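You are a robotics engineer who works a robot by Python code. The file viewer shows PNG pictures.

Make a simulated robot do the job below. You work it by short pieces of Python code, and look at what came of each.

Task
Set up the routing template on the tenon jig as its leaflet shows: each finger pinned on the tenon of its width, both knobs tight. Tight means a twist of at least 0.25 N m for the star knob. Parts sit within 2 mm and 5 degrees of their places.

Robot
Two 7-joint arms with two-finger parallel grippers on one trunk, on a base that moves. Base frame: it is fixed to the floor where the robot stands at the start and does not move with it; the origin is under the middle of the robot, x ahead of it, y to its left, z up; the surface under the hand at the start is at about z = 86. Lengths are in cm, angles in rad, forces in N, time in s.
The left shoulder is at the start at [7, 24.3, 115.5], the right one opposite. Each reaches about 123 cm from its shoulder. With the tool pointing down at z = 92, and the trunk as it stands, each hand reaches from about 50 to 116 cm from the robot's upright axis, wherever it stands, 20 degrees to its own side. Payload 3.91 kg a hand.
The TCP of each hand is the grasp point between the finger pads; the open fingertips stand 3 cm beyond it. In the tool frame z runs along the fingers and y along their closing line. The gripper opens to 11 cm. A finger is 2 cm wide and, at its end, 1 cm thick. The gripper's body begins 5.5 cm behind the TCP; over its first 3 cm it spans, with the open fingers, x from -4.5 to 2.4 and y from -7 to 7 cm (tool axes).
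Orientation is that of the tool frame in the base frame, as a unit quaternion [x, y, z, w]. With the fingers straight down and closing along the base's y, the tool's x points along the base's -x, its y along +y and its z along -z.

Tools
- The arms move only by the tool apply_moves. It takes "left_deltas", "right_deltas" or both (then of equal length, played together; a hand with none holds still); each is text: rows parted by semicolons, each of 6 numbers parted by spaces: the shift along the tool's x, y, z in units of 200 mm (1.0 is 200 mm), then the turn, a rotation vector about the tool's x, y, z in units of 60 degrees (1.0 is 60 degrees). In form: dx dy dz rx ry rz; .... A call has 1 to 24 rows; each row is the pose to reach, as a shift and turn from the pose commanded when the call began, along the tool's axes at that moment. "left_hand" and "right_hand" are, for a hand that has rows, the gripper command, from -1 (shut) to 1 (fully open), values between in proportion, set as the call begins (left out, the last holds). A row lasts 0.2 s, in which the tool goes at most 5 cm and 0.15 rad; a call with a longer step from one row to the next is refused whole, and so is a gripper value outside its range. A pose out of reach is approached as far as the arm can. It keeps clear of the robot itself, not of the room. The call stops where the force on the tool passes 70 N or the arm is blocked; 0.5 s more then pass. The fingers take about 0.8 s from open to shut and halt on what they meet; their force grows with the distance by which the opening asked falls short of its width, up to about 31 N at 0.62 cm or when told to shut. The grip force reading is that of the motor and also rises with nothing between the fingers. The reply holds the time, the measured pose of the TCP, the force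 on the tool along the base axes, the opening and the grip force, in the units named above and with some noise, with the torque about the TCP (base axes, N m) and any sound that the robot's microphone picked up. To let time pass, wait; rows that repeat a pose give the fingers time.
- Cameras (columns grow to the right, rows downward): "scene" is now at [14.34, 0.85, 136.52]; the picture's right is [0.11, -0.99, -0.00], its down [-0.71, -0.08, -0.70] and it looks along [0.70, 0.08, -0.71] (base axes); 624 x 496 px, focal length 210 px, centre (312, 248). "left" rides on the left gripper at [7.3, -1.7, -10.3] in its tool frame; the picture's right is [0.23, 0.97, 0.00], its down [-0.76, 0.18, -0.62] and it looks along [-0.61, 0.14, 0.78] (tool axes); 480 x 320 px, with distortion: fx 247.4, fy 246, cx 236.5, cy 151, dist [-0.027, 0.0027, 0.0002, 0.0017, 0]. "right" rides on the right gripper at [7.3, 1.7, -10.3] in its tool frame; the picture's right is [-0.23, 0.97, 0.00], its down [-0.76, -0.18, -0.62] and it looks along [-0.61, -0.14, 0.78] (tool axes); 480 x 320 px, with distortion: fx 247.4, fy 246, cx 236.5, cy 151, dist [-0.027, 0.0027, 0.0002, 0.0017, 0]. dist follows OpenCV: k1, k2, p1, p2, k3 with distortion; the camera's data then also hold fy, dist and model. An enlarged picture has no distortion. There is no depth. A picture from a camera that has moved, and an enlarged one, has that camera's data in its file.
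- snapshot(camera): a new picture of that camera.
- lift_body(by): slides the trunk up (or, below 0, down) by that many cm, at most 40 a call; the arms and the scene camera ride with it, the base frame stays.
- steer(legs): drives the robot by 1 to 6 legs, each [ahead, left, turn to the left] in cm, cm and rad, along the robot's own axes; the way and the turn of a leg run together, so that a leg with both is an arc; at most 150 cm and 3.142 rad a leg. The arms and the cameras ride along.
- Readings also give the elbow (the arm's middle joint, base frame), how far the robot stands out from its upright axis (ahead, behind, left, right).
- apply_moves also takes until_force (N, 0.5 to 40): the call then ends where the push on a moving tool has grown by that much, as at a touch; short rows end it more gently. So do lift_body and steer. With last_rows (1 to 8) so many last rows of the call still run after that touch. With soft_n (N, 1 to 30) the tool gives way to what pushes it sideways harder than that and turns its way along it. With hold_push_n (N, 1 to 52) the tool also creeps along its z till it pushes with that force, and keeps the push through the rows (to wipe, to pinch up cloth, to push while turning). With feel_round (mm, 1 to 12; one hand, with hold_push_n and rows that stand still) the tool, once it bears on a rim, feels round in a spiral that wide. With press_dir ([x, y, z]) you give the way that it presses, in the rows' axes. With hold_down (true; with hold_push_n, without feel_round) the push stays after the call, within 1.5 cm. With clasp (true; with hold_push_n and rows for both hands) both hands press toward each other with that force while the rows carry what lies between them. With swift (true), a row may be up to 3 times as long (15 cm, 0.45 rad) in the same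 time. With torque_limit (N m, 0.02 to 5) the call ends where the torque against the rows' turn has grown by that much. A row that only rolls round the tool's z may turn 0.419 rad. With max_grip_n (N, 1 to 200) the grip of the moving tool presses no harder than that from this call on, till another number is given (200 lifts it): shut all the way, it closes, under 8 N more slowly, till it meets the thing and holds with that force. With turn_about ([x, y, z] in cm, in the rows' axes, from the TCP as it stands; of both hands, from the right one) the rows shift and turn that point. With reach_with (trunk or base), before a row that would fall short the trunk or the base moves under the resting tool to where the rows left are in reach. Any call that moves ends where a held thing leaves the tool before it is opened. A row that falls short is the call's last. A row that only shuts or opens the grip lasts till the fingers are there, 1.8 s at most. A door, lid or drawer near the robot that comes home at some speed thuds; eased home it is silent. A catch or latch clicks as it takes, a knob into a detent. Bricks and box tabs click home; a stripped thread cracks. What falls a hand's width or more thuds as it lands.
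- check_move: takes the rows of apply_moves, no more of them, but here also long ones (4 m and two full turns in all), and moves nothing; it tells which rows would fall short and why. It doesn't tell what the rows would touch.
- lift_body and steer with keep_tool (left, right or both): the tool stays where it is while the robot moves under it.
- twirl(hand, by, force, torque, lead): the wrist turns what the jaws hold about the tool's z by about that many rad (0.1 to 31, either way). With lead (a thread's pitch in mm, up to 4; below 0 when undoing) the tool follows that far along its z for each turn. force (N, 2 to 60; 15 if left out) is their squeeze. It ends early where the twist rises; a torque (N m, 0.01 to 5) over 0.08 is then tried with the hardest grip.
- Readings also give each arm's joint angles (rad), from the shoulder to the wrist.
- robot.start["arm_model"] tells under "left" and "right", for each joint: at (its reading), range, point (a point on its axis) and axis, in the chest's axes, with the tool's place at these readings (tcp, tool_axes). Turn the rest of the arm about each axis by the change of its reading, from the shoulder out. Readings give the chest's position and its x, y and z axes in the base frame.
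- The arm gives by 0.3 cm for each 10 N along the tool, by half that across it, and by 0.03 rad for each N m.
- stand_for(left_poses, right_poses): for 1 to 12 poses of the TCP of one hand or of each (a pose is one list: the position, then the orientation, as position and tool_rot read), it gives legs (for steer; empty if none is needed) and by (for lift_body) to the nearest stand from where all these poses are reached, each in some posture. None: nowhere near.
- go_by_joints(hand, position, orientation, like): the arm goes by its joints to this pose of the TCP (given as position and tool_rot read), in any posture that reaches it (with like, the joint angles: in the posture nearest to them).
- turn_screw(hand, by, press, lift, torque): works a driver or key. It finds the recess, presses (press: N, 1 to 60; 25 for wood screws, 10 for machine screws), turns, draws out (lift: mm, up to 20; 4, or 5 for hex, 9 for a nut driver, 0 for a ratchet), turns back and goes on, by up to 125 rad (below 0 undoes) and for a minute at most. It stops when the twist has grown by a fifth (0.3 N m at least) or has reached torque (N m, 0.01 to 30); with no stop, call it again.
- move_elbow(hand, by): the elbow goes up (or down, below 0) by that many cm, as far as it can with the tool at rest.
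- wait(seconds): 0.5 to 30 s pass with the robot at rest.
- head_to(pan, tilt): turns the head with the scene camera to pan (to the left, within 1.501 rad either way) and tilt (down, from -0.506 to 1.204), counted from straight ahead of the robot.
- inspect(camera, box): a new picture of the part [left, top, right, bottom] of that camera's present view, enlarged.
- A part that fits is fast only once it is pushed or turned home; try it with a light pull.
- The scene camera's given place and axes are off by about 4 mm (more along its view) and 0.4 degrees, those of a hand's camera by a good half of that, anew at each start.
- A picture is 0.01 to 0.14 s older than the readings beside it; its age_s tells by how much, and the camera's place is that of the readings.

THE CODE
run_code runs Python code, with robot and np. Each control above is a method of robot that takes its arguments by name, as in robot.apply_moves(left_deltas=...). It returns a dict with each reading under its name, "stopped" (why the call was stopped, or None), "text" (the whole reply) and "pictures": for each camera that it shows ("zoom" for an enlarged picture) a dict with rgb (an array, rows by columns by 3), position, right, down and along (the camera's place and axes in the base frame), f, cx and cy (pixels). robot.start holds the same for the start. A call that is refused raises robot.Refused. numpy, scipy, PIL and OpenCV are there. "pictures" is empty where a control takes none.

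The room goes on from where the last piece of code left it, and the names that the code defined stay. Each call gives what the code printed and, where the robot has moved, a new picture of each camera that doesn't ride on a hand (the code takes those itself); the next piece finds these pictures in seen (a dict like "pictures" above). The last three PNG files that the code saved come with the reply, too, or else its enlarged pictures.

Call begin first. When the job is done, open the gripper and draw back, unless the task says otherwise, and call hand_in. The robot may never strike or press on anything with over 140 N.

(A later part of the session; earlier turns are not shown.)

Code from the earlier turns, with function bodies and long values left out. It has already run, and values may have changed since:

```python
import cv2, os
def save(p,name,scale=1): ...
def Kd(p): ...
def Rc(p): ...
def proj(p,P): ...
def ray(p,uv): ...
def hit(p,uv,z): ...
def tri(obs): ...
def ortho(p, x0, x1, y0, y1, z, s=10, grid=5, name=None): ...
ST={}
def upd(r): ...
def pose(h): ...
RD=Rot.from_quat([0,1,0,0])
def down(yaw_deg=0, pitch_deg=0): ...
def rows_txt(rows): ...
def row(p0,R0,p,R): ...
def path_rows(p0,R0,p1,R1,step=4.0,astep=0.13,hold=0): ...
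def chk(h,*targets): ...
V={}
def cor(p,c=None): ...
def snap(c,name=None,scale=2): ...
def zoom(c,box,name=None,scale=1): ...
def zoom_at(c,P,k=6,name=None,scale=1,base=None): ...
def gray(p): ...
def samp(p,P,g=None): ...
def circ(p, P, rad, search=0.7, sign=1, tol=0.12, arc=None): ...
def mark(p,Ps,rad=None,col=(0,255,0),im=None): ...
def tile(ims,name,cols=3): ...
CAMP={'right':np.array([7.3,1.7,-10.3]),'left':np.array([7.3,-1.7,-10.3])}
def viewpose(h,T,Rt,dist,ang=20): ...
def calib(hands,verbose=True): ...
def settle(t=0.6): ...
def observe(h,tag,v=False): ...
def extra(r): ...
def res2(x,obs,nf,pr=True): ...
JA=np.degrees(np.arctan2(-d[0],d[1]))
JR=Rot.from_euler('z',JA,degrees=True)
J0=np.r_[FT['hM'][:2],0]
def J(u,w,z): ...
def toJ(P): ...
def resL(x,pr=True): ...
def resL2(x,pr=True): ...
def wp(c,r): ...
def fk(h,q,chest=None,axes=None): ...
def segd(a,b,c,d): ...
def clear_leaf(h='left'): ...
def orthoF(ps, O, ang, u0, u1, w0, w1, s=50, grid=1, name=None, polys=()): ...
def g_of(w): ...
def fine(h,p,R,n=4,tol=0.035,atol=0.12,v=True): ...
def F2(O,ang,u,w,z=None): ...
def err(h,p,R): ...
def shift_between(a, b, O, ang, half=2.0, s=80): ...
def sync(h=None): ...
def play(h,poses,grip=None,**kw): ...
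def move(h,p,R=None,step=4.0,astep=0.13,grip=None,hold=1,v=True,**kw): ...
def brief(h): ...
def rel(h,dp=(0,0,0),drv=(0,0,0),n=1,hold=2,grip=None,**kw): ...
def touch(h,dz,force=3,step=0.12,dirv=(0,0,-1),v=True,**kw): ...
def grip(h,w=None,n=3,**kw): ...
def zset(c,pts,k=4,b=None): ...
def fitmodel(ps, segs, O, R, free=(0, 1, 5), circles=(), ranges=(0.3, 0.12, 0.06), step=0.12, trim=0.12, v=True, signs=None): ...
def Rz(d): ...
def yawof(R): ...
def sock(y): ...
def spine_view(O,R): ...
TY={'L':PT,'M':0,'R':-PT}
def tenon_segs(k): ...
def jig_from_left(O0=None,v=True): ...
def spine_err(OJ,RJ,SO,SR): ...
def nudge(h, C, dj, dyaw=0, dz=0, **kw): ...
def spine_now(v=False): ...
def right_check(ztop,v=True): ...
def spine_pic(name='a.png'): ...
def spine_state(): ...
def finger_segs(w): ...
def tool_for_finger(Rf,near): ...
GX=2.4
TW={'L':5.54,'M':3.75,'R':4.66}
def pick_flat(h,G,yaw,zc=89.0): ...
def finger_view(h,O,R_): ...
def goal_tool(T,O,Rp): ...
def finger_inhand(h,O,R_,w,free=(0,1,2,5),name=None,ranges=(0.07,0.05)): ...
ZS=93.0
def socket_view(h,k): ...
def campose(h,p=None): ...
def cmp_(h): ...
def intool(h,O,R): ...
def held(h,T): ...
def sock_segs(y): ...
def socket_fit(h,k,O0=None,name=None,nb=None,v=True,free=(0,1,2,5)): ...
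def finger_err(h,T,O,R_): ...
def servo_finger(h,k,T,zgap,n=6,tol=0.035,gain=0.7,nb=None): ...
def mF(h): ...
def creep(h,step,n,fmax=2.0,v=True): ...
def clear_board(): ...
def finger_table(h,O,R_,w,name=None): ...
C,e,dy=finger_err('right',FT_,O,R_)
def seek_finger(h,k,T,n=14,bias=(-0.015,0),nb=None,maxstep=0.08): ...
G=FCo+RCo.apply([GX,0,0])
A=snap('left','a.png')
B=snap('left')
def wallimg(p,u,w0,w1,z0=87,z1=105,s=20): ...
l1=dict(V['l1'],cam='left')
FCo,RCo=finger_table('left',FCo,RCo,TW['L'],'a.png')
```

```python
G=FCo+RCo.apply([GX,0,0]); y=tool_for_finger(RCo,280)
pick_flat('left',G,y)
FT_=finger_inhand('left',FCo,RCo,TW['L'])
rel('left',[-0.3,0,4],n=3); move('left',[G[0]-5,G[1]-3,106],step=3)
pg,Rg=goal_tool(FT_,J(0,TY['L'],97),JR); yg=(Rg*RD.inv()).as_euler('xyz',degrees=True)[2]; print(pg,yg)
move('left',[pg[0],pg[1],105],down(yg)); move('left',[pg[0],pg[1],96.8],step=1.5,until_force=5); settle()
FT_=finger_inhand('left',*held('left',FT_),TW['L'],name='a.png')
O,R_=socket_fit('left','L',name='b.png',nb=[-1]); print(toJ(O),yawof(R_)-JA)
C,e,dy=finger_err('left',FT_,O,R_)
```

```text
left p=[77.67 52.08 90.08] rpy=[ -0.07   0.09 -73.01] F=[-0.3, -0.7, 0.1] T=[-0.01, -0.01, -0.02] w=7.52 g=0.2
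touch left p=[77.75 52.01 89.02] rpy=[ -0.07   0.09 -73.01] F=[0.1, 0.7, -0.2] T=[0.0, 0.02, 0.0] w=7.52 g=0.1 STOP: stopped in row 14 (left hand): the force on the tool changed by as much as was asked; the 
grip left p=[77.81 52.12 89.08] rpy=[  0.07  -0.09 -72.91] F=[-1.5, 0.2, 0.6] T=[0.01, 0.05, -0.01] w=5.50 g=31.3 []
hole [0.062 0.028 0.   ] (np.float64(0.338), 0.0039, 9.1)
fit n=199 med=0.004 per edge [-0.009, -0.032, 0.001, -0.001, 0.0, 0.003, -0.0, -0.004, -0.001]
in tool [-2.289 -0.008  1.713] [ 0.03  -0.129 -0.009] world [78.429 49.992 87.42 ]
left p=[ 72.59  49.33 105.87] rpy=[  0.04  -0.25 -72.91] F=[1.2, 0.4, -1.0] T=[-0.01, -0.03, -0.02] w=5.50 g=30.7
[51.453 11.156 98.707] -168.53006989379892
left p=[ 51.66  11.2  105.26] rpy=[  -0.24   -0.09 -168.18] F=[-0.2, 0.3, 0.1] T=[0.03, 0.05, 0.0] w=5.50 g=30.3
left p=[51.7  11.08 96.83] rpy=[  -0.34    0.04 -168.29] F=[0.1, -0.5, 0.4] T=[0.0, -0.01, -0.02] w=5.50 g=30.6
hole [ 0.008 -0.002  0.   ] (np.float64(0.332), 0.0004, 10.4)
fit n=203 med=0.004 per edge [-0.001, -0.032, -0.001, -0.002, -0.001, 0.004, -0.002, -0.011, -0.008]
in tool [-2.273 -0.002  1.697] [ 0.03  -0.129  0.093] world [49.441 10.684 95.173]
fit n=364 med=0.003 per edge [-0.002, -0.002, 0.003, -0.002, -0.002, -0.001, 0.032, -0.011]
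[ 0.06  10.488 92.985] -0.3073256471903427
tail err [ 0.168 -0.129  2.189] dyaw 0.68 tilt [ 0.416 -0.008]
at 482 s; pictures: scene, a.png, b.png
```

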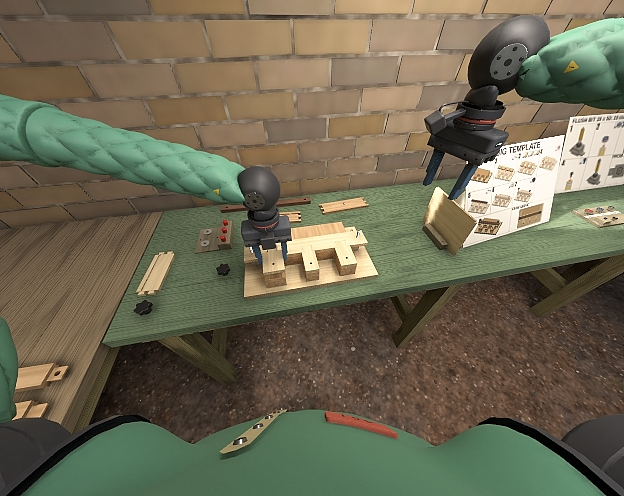

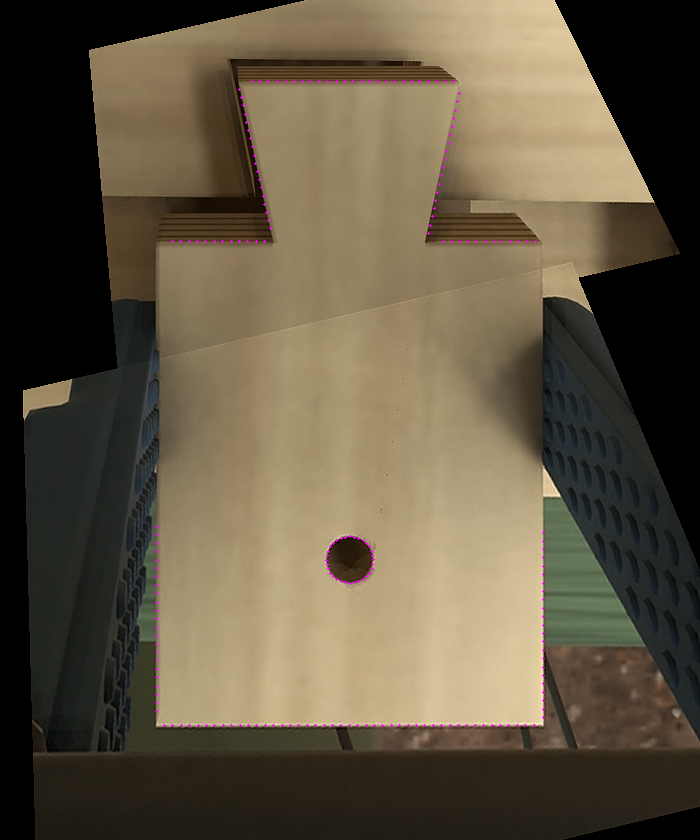

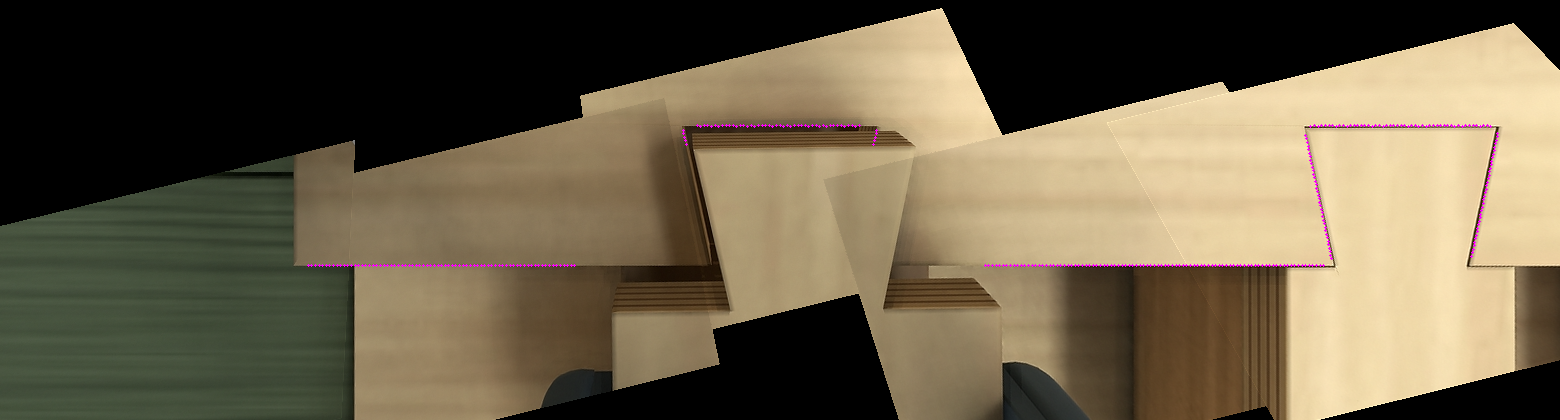

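```python
ok,e=servo_finger('left','L',FT_,0.4,n=4,nb=[-1],tol=0.06,gain=0.6)
hitb=creep('left',0.1,6,fmax=1.5)
O,R_=socket_fit('left','L',nb=[-1]); C,e,dy=finger_err('left',FT_,O,R_)
z=zoom_at('left',C,k=4,name='a.png',scale=2)
```

```text
tail err [ 0.168 -0.13   2.188] dyaw 0.67 tilt [ 0.416 -0.008]
   F [-0.26, -0.31, -0.07] [0.03, 0.01, 0.01]
tail err [-0.036 -0.127  1.684] dyaw 0.16 tilt [ 0.534 -0.012]
   F [-0.07, -0.23, -0.53] [0.03, -0.03, -0.01]
tail err [-0.026 -0.078  1.53 ] dyaw 0.22 tilt [0.362 0.049]
   F [-0.14, -0.03, -0.45] [0.01, -0.02, 0.01]
tail err [-0.093  0.077  1.514] dyaw 0.24 tilt [0.271 0.046]
  z 96.10 F [0.33 0.06 0.  ] T [0.01, 0.02, 0.0]
  z 96.11 F [-0.22 -0.05  1.95] T [0.03, -0.11, -0.05]
fit n=346 med=0.002 per edge [-0.0, -0.001, 0.002, 0.049, -0.001, -0.001, 0.04, 0.018]
tail err [-0.07   0.078  1.369] dyaw 0.19 tilt [ 0.461 -0.137]
at 487 s; pictures: scene, a.png
```

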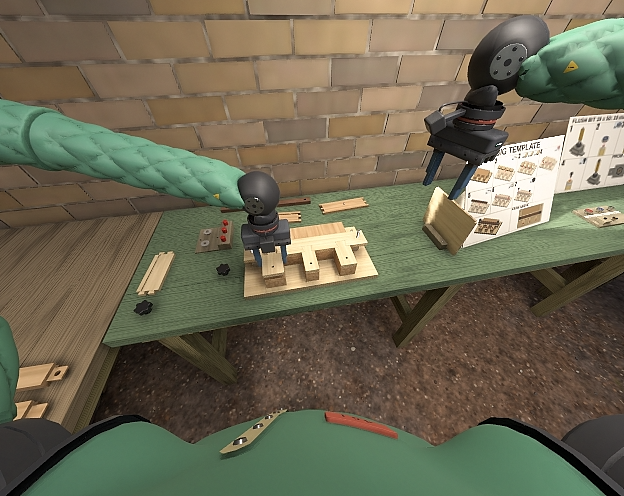

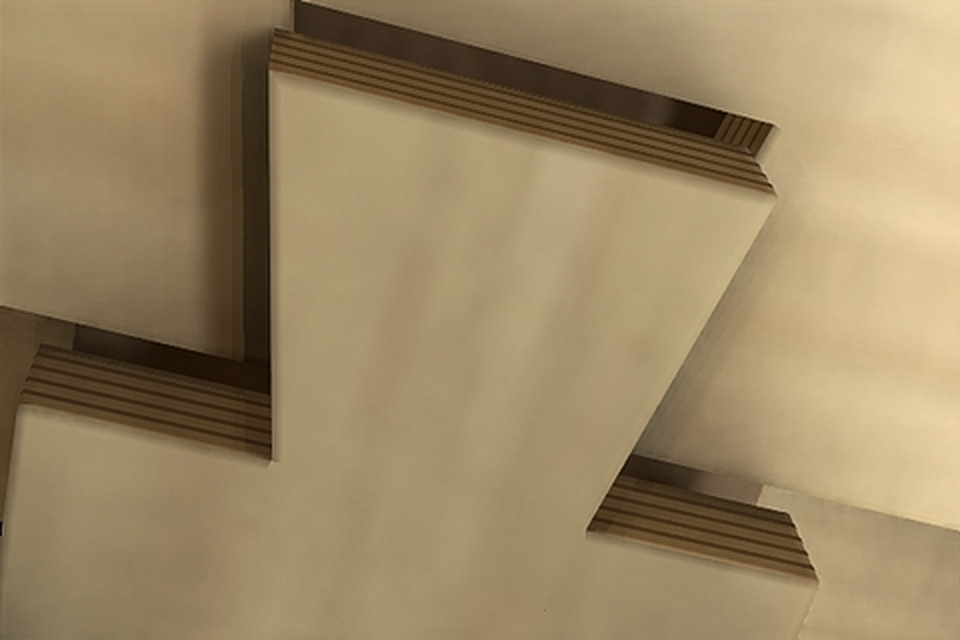

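```python
def seek_finger(h,k,T,n=14,bias=(-0.015,0),nb=None,maxstep=0.08,zin=1.1):
    O=None
    for i in range(n):
        O,R_=socket_fit(h,k,O0=None if O is None else np.r_[O[:2],ZS],v=False,nb=nb); C,e,dy=finger_err(h,T,O,R_); F=mF(h); print('   F',F,ST[h+'_wrist_torque'])
        if e[2]<zin and F[2]<1.5: return True
        d=np.clip(-(e[:2]-bias)*0.6,-maxstep,maxstep); d[abs(d)<0.008]=0
        dz=-0.08 if F[2]<1.5 else (0.05 if F[2]>5 else 0)
        nudge(h,C,d,0,dz); settle(0.5)
    return False
print(seek_finger('left','L',FT_,nb=[-1],bias=(0.07,-0.03),n=8,zin=1.2))
z=zoom_at('left',C,k=4,name='a.png',scale=2)
```

```text
tail err [-0.069  0.081  1.372] dyaw 0.19 tilt [ 0.461 -0.137]
   F [-0.22 -0.05  1.95] [0.03, -0.11, -0.05]
tail err [-0.077  0.048  1.336] dyaw 0.27 tilt [ 0.643 -0.275]
   F [-0.58  1.25  3.78] [0.12, -0.13, 0.12]
tail err [0.034 0.032 1.293] dyaw 0.18 tilt [ 0.487 -0.042]
   F [ 0.12  0.05 -0.4 ] [0.0, -0.01, -0.03]
tail err [ 0.031 -0.005  1.157] dyaw 0.19 tilt [0.42  0.024]
   F [ 0.28  0.27 -0.18] [0.02, 0.01, -0.04]
True
at 491 s; pictures: scene, a.png
```

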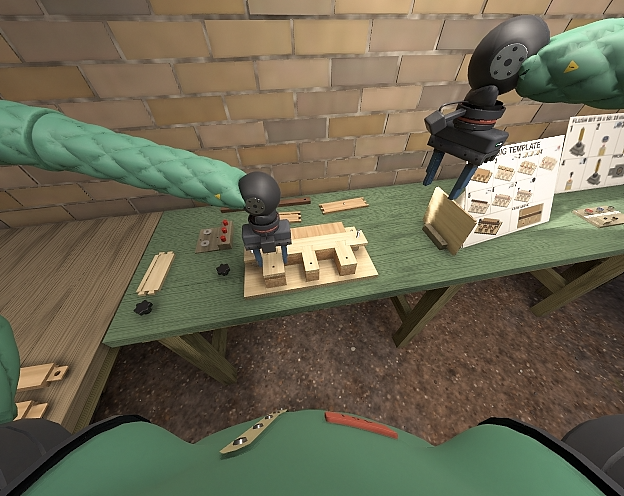

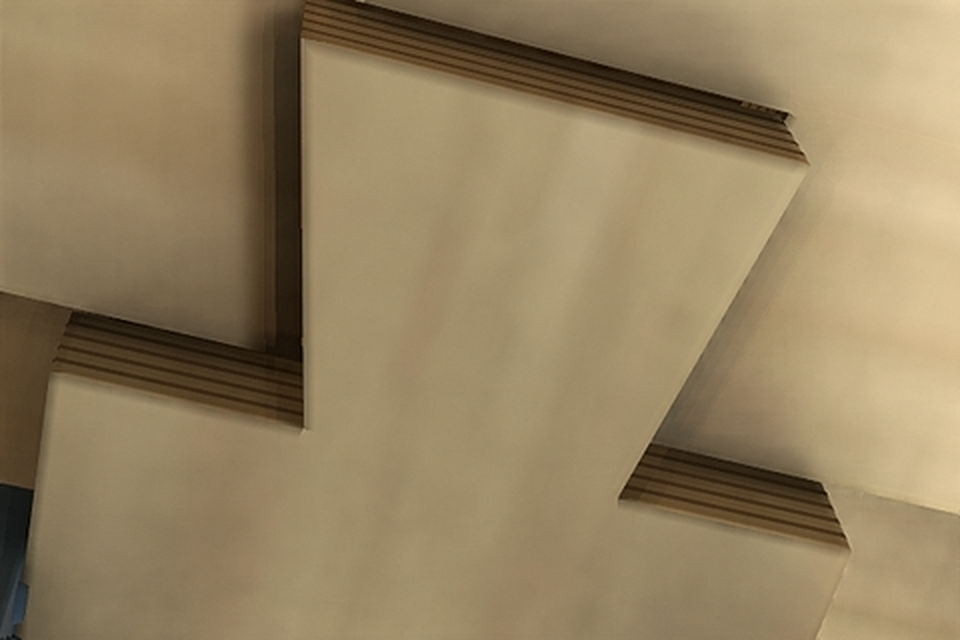

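```python
creep('left',0.15,10,fmax=4)
z=zoom_at('left',C,k=4,name='a.png',scale=2); print(brief('left'))
```

```text
z 95.71 F [ 0.1   0.02 -0.68] T [0.01, -0.01, -0.02]
  z 95.57 F [-0.93 -0.08 -0.42] T [-0.03, -0.01, -0.03]
  z 95.44 F [-0.68 -0.03 -0.46] T [-0.01, 0.01, 0.02]
  z 95.21 F [-0.37  0.04 -0.24] T [0.01, 0.02, -0.04]
  z 95.06 F [ 0.08 -0.1  -0.27] T [0.0, 0.01, -0.01]
  z 94.99 F [-0.1  -0.18 -0.23] T [-0.01, -0.02, 0.03]
  z 94.77 F [0.03 0.84 0.48] T [0.0, -0.04, 0.03]
  z 94.77 F [-0.77  0.14  5.82] T [0.02, -0.11, 0.02]
left p=[51.64 11.22 94.99] rpy=[  -0.23    0.02 -168.86] F=[-1.1, 0.3, 5.3] T=[0.02, -0.11, 0.02] w=5.50 g=30.3
at 500 s; pictures: scene, a.png
```

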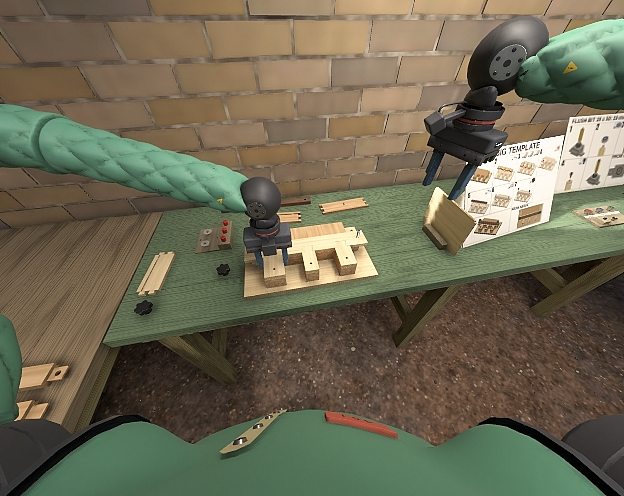

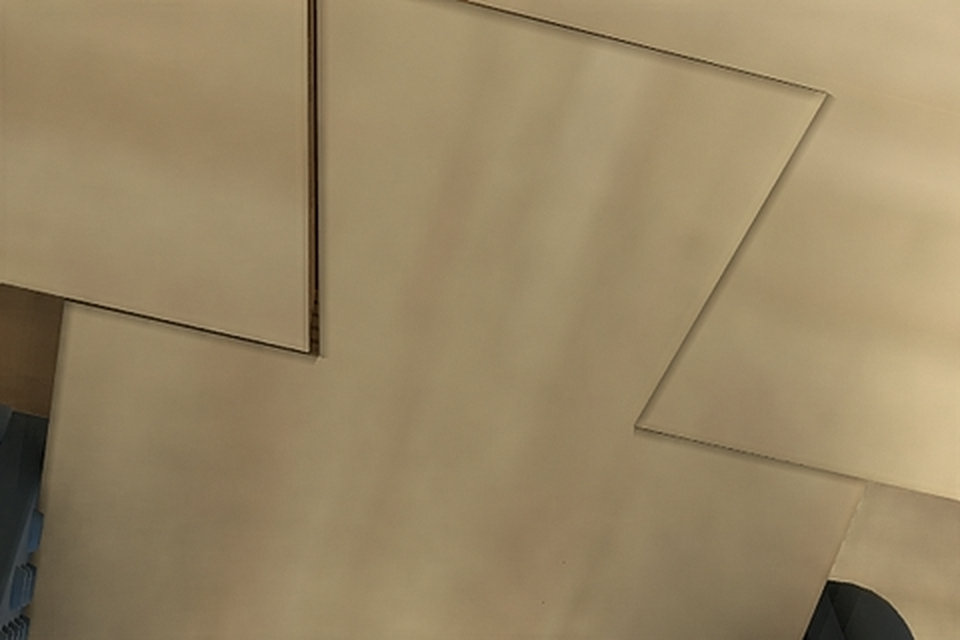

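```python
rel('left',[0,0,0.12]); grip('left',7.3,n=4); rel('left',[0,0,13],n=5)
ims=[]
for k in 'LMR':
    Rt=down(JA+180,16); T=J(0,TY[k],93); cam=T+[0,0,24]; pv=cam-Rt.apply(CAMP['left'])
    move('left',pv,Rt,v=False); settle(); z=zoom_at('left',T); c=circ(z,T,0.335); print(k,toJ(c[0]),c[1:],toJ(z['position']))
    ims.append(orthoF(z,c[0],JA,-1,1,-1,1,s=200,grid=0))
tile(ims,'a.png')
snap('left','b.png');
```

```text
grip left p=[51.56 11.1  94.78] rpy=[  -0.34    0.03 -168.75] F=[-0.1, 0.1, -0.6] T=[-0.04, 0.04, 0.0] w=7.27 g=0.0 []
  >> ['left hand out of reach, approached as far as the arm can: row 3 (row 3: joint 4 at its end (1 is at the shoulder); short by 1.6 cm and 0.052 rad)']
L [ 0.2   10.362 93.   ] (np.float64(0.335), 0.0002, 11.4) [  2.108  10.678 117.616]
M [ 0.035  0.173 93.   ] (np.float64(0.334), 0.0001, 12.4) [ -0.323   0.472 117.24 ]
R [ -0.153 -10.282  93.   ] (np.float64(0.332), 0.0003, 11.5) [ -0.343 -10.044 117.221]
at 509 s; pictures: scene, a.png, b.png
```

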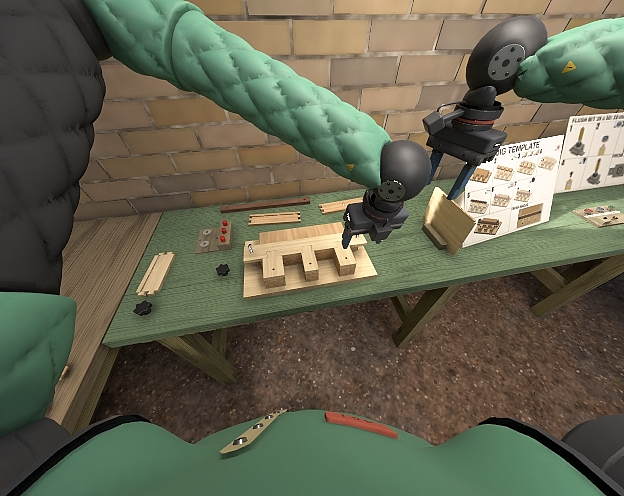

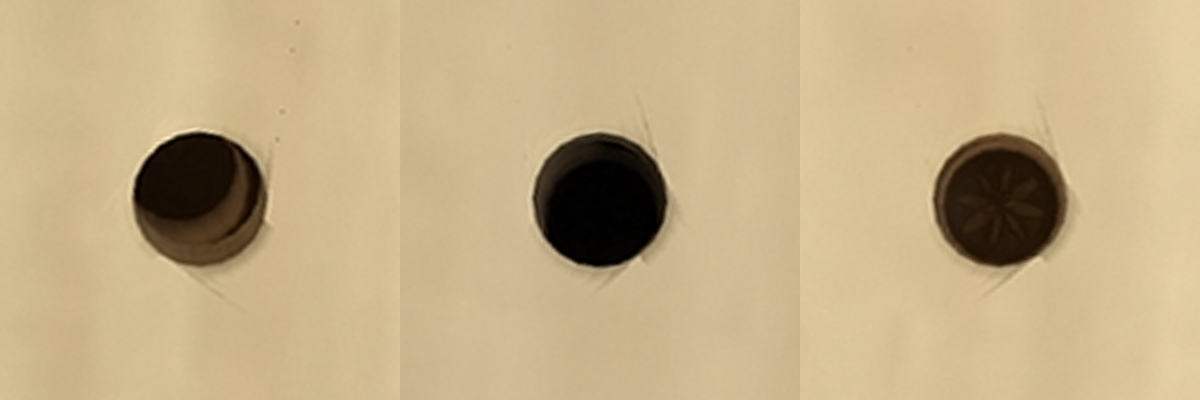

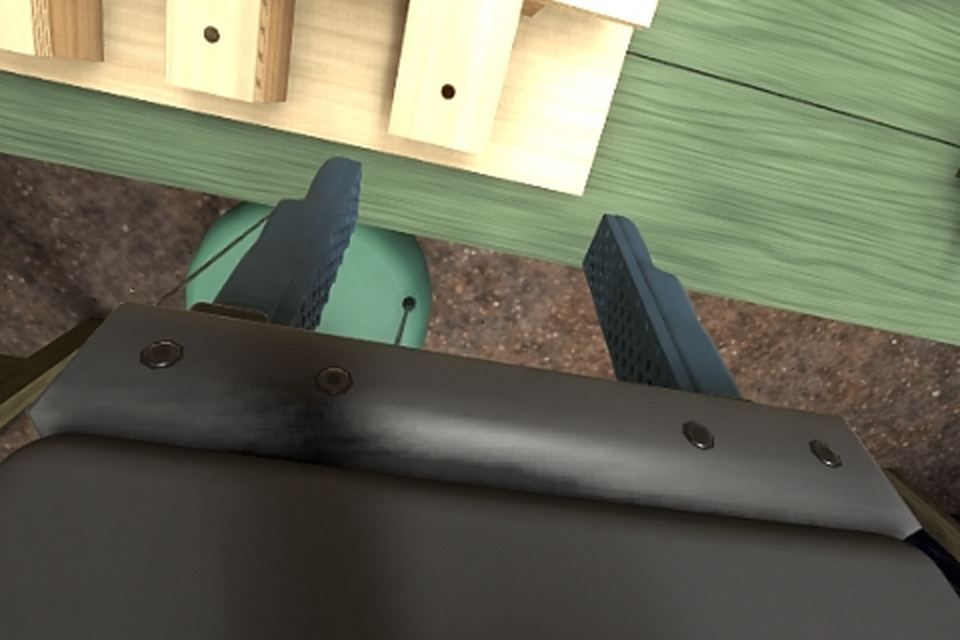

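```python
move('left',[56,15,110],down(130)); move('left',[64,33,104],down(JA)); settle()
A=snap('left'); ZA=zoom_at('left',[69,33,88],k=2.4,name='a.png',scale=2)
move('left',[69,33,103],down(JA+90)); settle()
B=snap('left'); ZB=zoom_at('left',[69,33,88],k=2.2,name='b.png',scale=2)
```

```text
left p=[ 56.25  15.25 109.74] rpy=[  0.1    0.05 130.05] F=[1.0, 0.3, -0.3] T=[0.01, 0.01, -0.04] w=7.27 g=0.0
left p=[ 63.86  32.89 103.79] rpy=[-0.13 -0.1  11.36] F=[-0.2, -0.1, 0.4] T=[0.01, -0.02, -0.01] w=7.27 g=0.0
left p=[ 69.09  32.94 103.15] rpy=[ -0.07   0.09 101.61] F=[0.9, 0.8, -0.2] T=[0.0, -0.04, 0.02] w=7.27 g=0.0
at 520 s; pictures: scene, a.png, b.png
```

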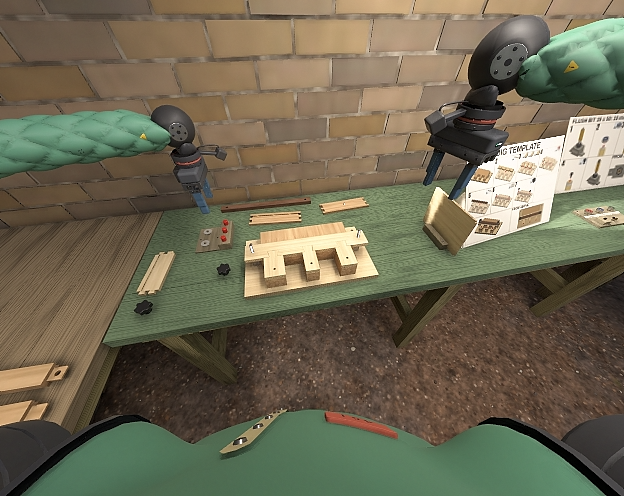

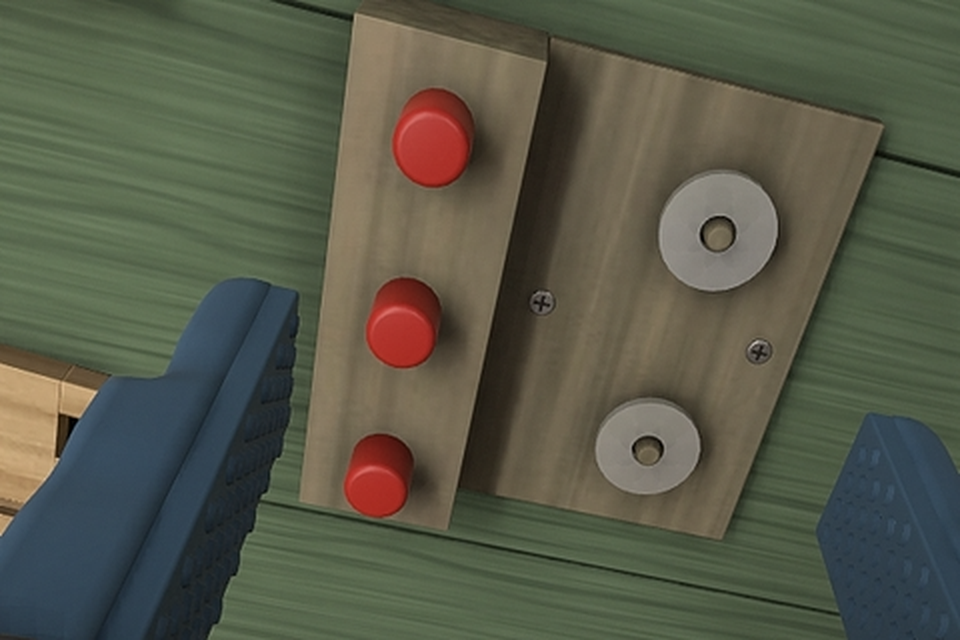

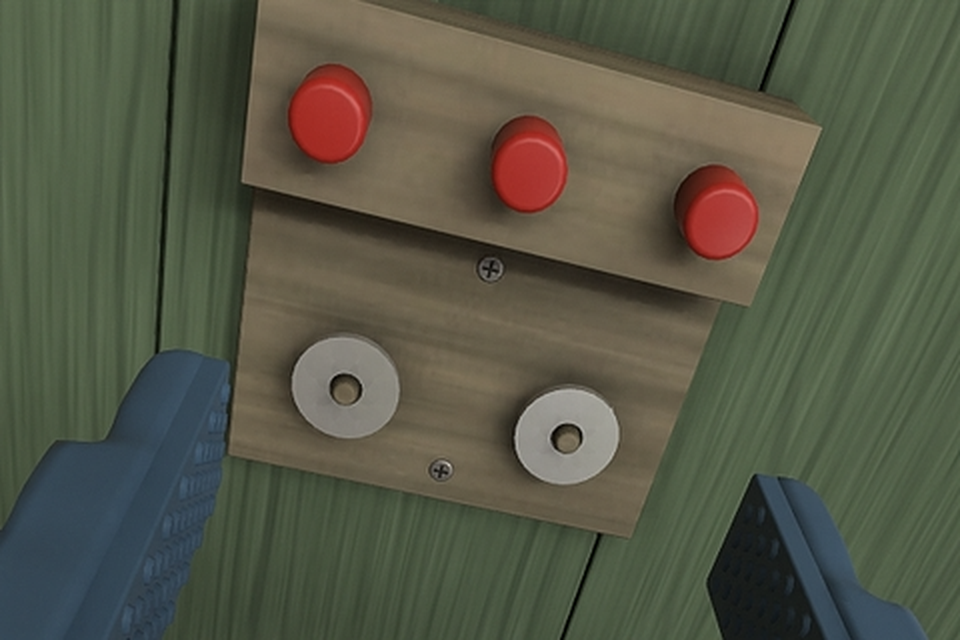

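```python
def t2(a,b): return tri([(ZA,np.array(a)/2),(ZB,np.array(b)/2)])
PIN=[]
for a,b in [((432,146),(719,220)),((402,333),(529,174)),((377,487),(328,120))]:
    X,e=t2(a,b); PIN.append(X); print('pin top',X,e,toJ(X))
WSH=[]
for a,b in [((717.5,234),(566,438)),((647.5,450),(345,388))]:
    X,e=t2(a,b); WSH.append(X); print('washer',X,e,circ(ZA,X,1.4,search=.2,sign=-1,tol=.15),circ(ZB,X,1.4,search=.2,sign=-1,tol=.15))
print('block top',t2((545,61),(750,305)),t2((354,14),(821,128)),t2((448,528),(243,182)))
print('tray top',t2((882,124),(632,537)),t2((722,539),(229,455)))
orthoF([ZA],PIN[1],JA,-6,6,-2.5,2.5,s=70,name='a.png');
```

```text
pin top [64.808 30.295 90.477] [0.006, 0.006] [19.185 26.458 90.477]
pin top [68.824 31.111 90.558] [0.001, 0.001] [23.283 26.459 90.558]
pin top [72.88  31.895 90.529] [0.024, 0.024] [27.414 26.421 90.529]
washer [64.67  37.086 87.954] [0.009, 0.009] (array([64.647, 37.07 , 87.954]), np.float64(1.383), 0.0052, 6.5) (array([64.687, 37.056, 87.954]), np.float64(1.371), 0.0058, 6.8)
washer [70.463 38.225 87.951] [0.034, 0.034] (array([70.444, 38.217, 87.951]), np.float64(1.384), 0.0097, 5.6) (array([70.459, 38.189, 87.951]), np.float64(1.377), 0.0077, 5.9)
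block top (array([62.702, 31.827, 89.14 ]), [0.003, 0.003]) (array([63.481, 28.039, 89.233]), [0.01, 0.01]) (array([74.188, 34.138, 89.157]), [0.027, 0.027])
tray top (array([61.167, 39.499, 86.977]), [0.013, 0.013]) (array([72.643, 41.831, 87.018]), [0.028, 0.028])
at 520 s; pictures: a.png
```

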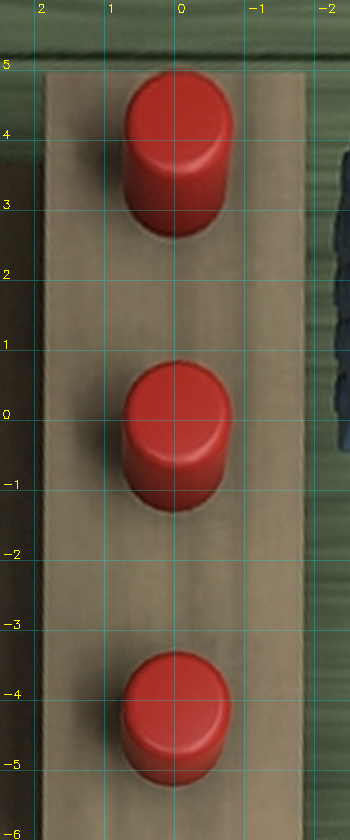

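```python
def redmask(p):
    a=np.asarray(p['rgb']).astype(float); return (a[...,0]>1.9*a[...,1])&(a[...,0]>50)
def pin_hover(P,yaw=None):
    yaw=JA if yaw is None else yaw
    move('left',[P[0],P[1],100],down(yaw),grip=g_of(3.0),v=False); move('left',[P[0],P[1],95],step=1.5,v=False); settle()
    z=zoom_at('left',P,k=5); print('tool',campose('left')[0]-P); return z
z=pin_hover(PIN[0]); orthoF(z,PIN[0],JA,-2.5,2.5,-2.5,2.5,s=100,grid=.5,name='a.png')
snap('left','b.png');
```

```text
tool [-0.09  0.03  4.27]
at 524 s; pictures: scene, a.png, b.png
```

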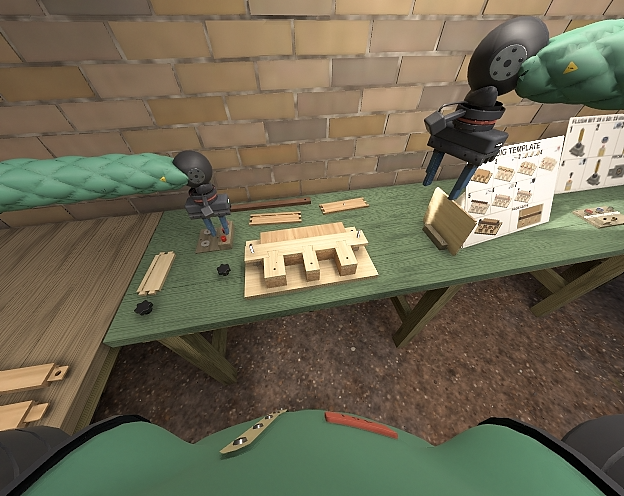

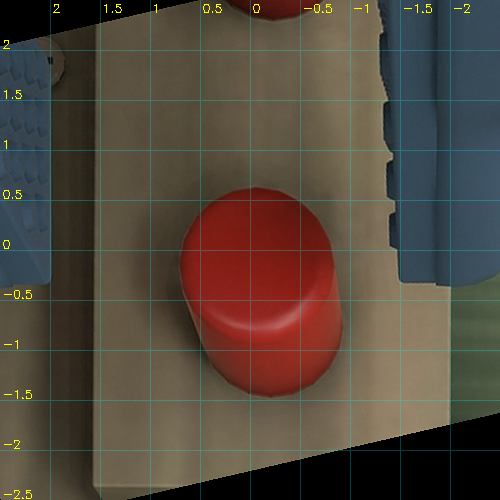

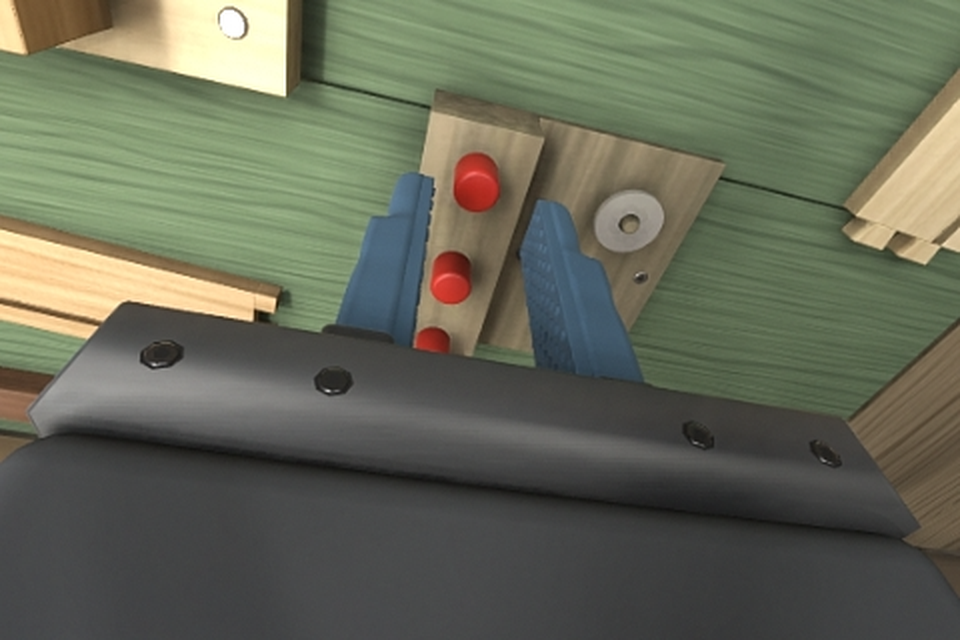

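```python
nudge('left',PIN[0],[0,-0.08]); touch('left',2.0,force=3,step=0.2)
if not ST['stopped']: touch('left',1.6,force=3)
zb=campose('left')[0][2]; print('block touch (cam z)',zb)
rel('left',[0,0,0.25]); grip('left',None,n=5); zgrip=campose('left')[0][2]; print(zgrip)
for i in range(4): rel('left',[0,0,1.0],n=4,hold=2,until_force=12); print(brief('left'))
settle(); b=snap('left','a.png'); z=zoom('left',[190,40,290,140],'b.png',2)
zoom_at('scene',pose('left')[0]-[0,0,4],name='c.png');
```

```text
touch left p=[64.85 30.19 93.12] rpy=[ 0.13  0.1  11.59] F=[-0.2, 0.4, 0.1] T=[0.03, 0.01, -0.02] w=3.01 g=0.2
touch left p=[64.87 30.28 91.79] rpy=[ 0.01  0.11 11.59] F=[-0.6, 0.4, 1.6] T=[-0.04, -0.01, -0.03] w=3.01 g=0.1 STOP: stopped in row 13 (left hand): the force on the tool changed by as much as was asked; the 
block touch (cam z) 91.66669787054506
grip left p=[64.93 30.25 92.09] rpy=[-0.01 -0.11 11.59] F=[0.1, -0.8, 0.1] T=[0.01, 0.0, 0.01] w=1.42 g=31.2 []
91.89954986198555
left p=[64.77 30.22 92.98] rpy=[-0.01 -0.11 11.59] F=[0.1, -0.1, -0.2] T=[-0.03, -0.01, 0.01] w=1.42 g=31.1
left p=[64.85 30.13 93.96] rpy=[ 0.09 -0.24 11.59] F=[0.9, 1.4, -0.9] T=[0.03, 0.01, 0.02] w=1.42 g=31.3
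left p=[64.89 30.09 95.02] rpy=[-0.01 -0.11 11.59] F=[0.0, 0.0, 0.2] T=[0.0, 0.0, 0.0] w=1.42 g=30.7
left p=[64.8  30.19 95.96] rpy=[-0.01 -0.11 11.59] F=[0.6, -1.0, 0.7] T=[0.03, -0.02, 0.05] w=1.42 g=30.6
at 539 s; pictures: scene, a.png, b.png, c.png
```

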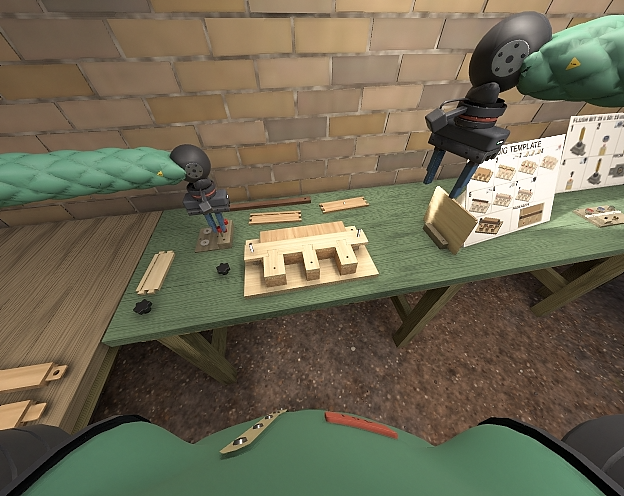

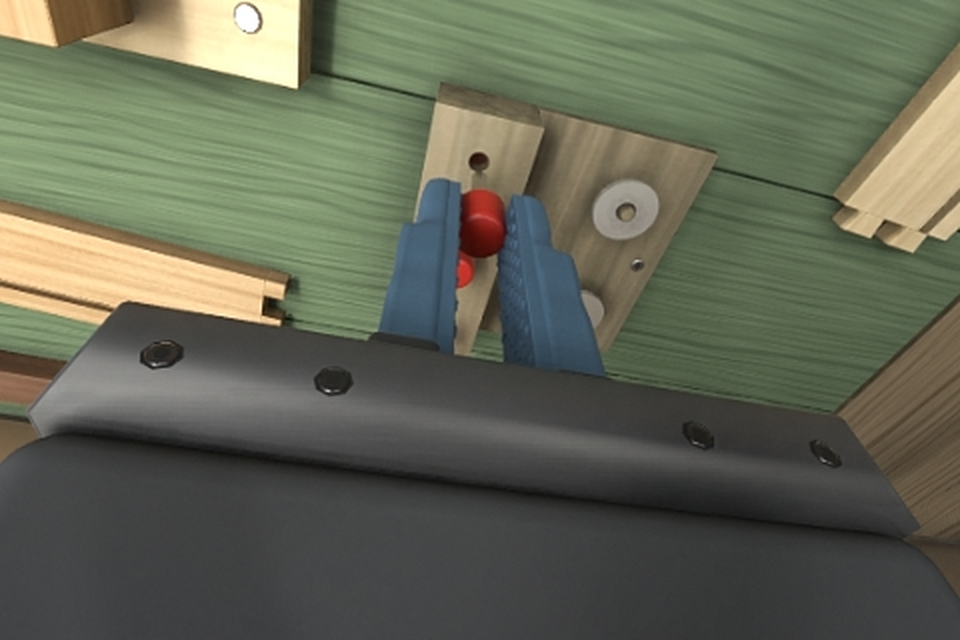

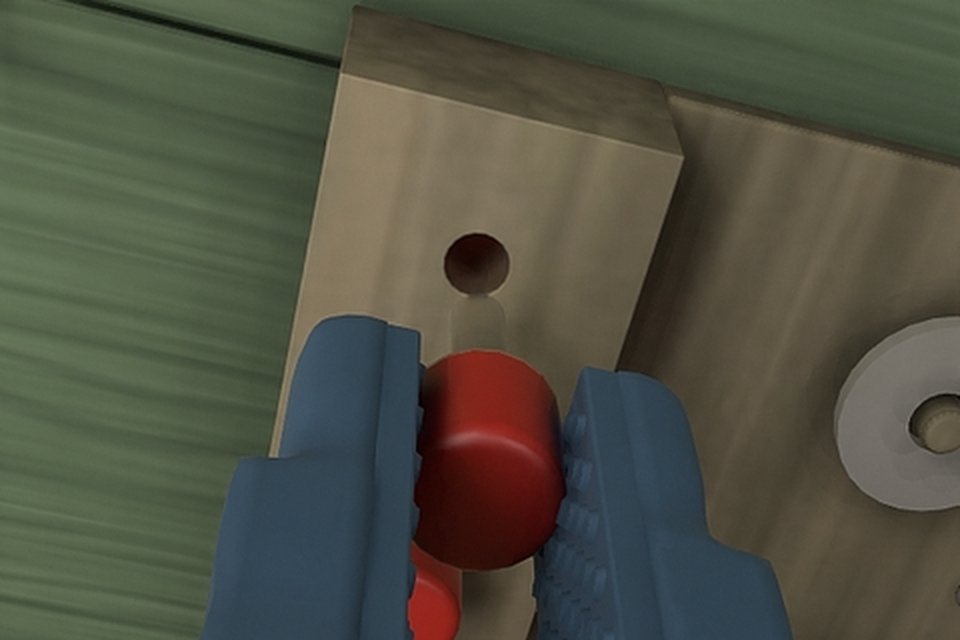

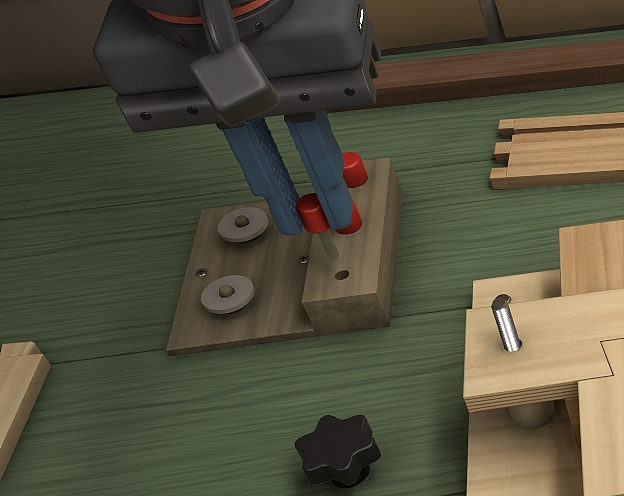

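```python
def ray_tool(h,z,uv):
    o,v=ray(z,uv); p,Rt_=campose(h,z); return Rt_.inv().apply(o-p),Rt_.inv().apply(v)
def at_z(o,v,zz): return o+v*(zz-o[2])/v[2]
def at_x(o,v,xx): return o+v*(xx-o[0])/v[0]
o,v=ray_tool('left',z,(481/2,351/2)); hb=at_z(o,v,3.1); print('head bottom edge',hb)
o,v=ray_tool('left',z,(478/2,293/2)); tp=at_x(o,v,hb[0]-0.76+0.27); print('tip',tp)
c=circ(z,[64.8,30.2,88.8],0.35); print(c,intool('left',c[0],JR)[0])
def toolplane(h,z,zz,half=1.5,s=150):
    p,Rt_=campose(h,z); O=p+Rt_.apply([0,0,zz]); return orthoF(z,O,yawof(Rt_),-half,half,-half,half,s=s,grid=.5)
tile([toolplane('left',z,zz) for zz in(1.45,3.1,tp[2])],'a.png')
TIP=np.array([hb[0]-0.76,0,tp[2]])
move('left',[PIN[0][0],PIN[0][1],104],step=3,v=False)
T=J(0,TY['R'],93); Rt=down(JA)
move('left',T+[0,0,11],Rt); move('left',T+[0,0,0.8]-Rt.apply(TIP),Rt,step=1.5,until_force=4); settle()
z=zoom('left',[200,45,280,125],'b.png',2)
```

```text
head bottom edge [ 0.71 -0.15  3.1 ]
tip [ 0.22  -0.044  5.576]
(array([64.904, 30.217, 88.8  ]), np.float64(0.387), 0.0025, 6.9) [-0.063  0.007  7.062]
left p=[ 53.51  -9.56 103.85] rpy=[-0.01 -0.11 11.59] F=[1.1, -0.1, -0.2] T=[-0.05, 0.0, 0.01] w=1.42 g=31.3
left p=[53.25 -9.39 99.32] rpy=[ 0.1  -0.13 11.59] F=[0.4, 0.2, -1.0] T=[0.01, -0.02, 0.04] w=1.42 g=31.5
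at 546 s; pictures: scene, a.png, b.png
```

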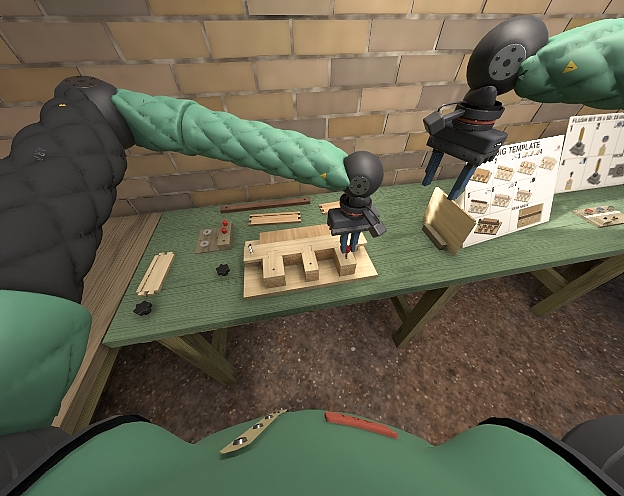

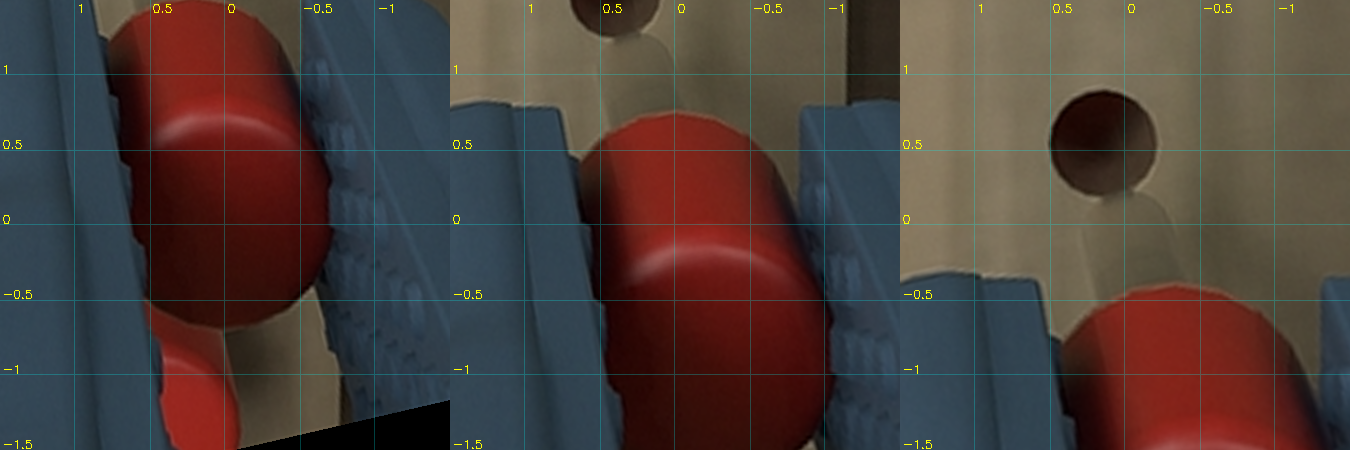

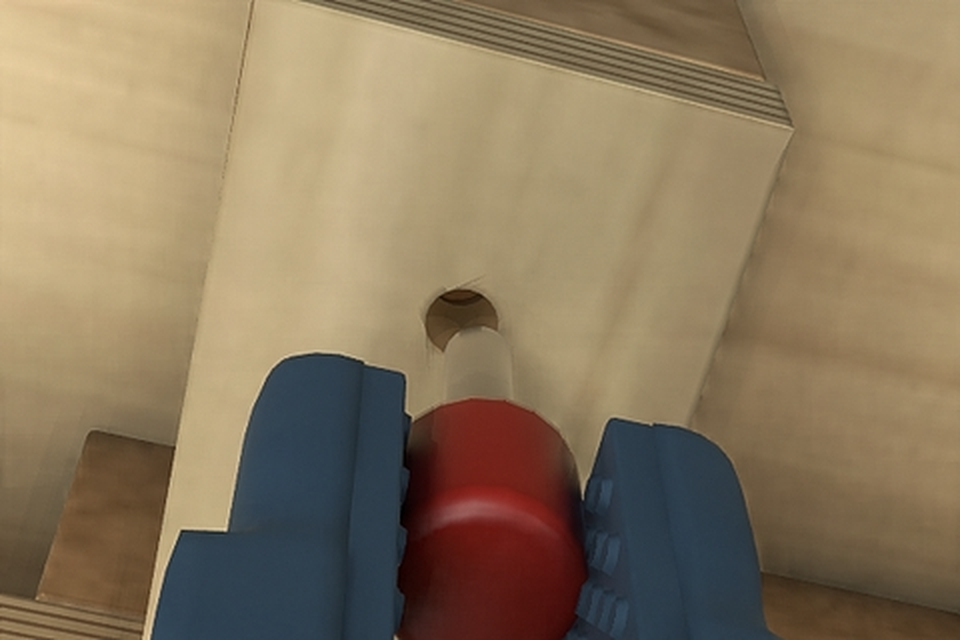

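```python
def pin_err(k,TIP,name=None):
    z=zoom('left',[200,45,280,125],name,2); yw=yawof(campose('left',z)[1])
    c=circ(z,J(0,TY[k],93),0.335,search=.45,tol=.05,arc=(yw-95,yw+95))
    p,Rt_=campose('left',z); t=p+Rt_.apply(TIP); e=JR.inv().apply(t-c[0]); print('tip-hole',e,c[1:]); return t,e
def pin_servo(k,TIP,gap=0.25,n=5,tol=0.05):
    for i in range(n):
        t,e=pin_err(k,TIP)
        if abs(e[:2]).max()<tol and abs(e[2]-gap)<0.2: break
        if i<n-1: nudge('left',t,-0.6*e[:2],0,(gap-e[2])*0.8 if abs(gap-e[2])>0.1 else 0); settle(0.5)
pin_servo('R',TIP)
creep('left',0.12,6,fmax=1.5); pin_err('R',TIP,'a.png');
```

```text
tip-hole [-0.022  0.13   0.649] (np.float64(0.338), 0.0003, 8.2)
tip-hole [-0.041  0.035  0.435] (np.float64(0.344), 0.0008, 7.4)
  z 98.73 F [ 0.25 -0.2   0.08] T [-0.01, 0.02, 0.03]
  z 98.81 F [ 0.15  0.26 -0.02] T [0.02, 0.0, 0.0]
  z 98.53 F [-0.08 -0.43  0.04] T [-0.01, 0.01, 0.01]
  z 98.49 F [ 0.02  0.16 -0.13] T [0.01, 0.03, -0.02]
  z 98.47 F [-0.09  0.25  0.16] T [0.0, 0.04, 0.0]
  z 98.30 F [-0.06  0.44 -0.21] T [-0.01, 0.0, -0.01]
tip-hole [ 0.028  0.03  -0.278] (np.float64(0.358), 0.008, 5.0)
at 554 s; pictures: scene, a.png
```

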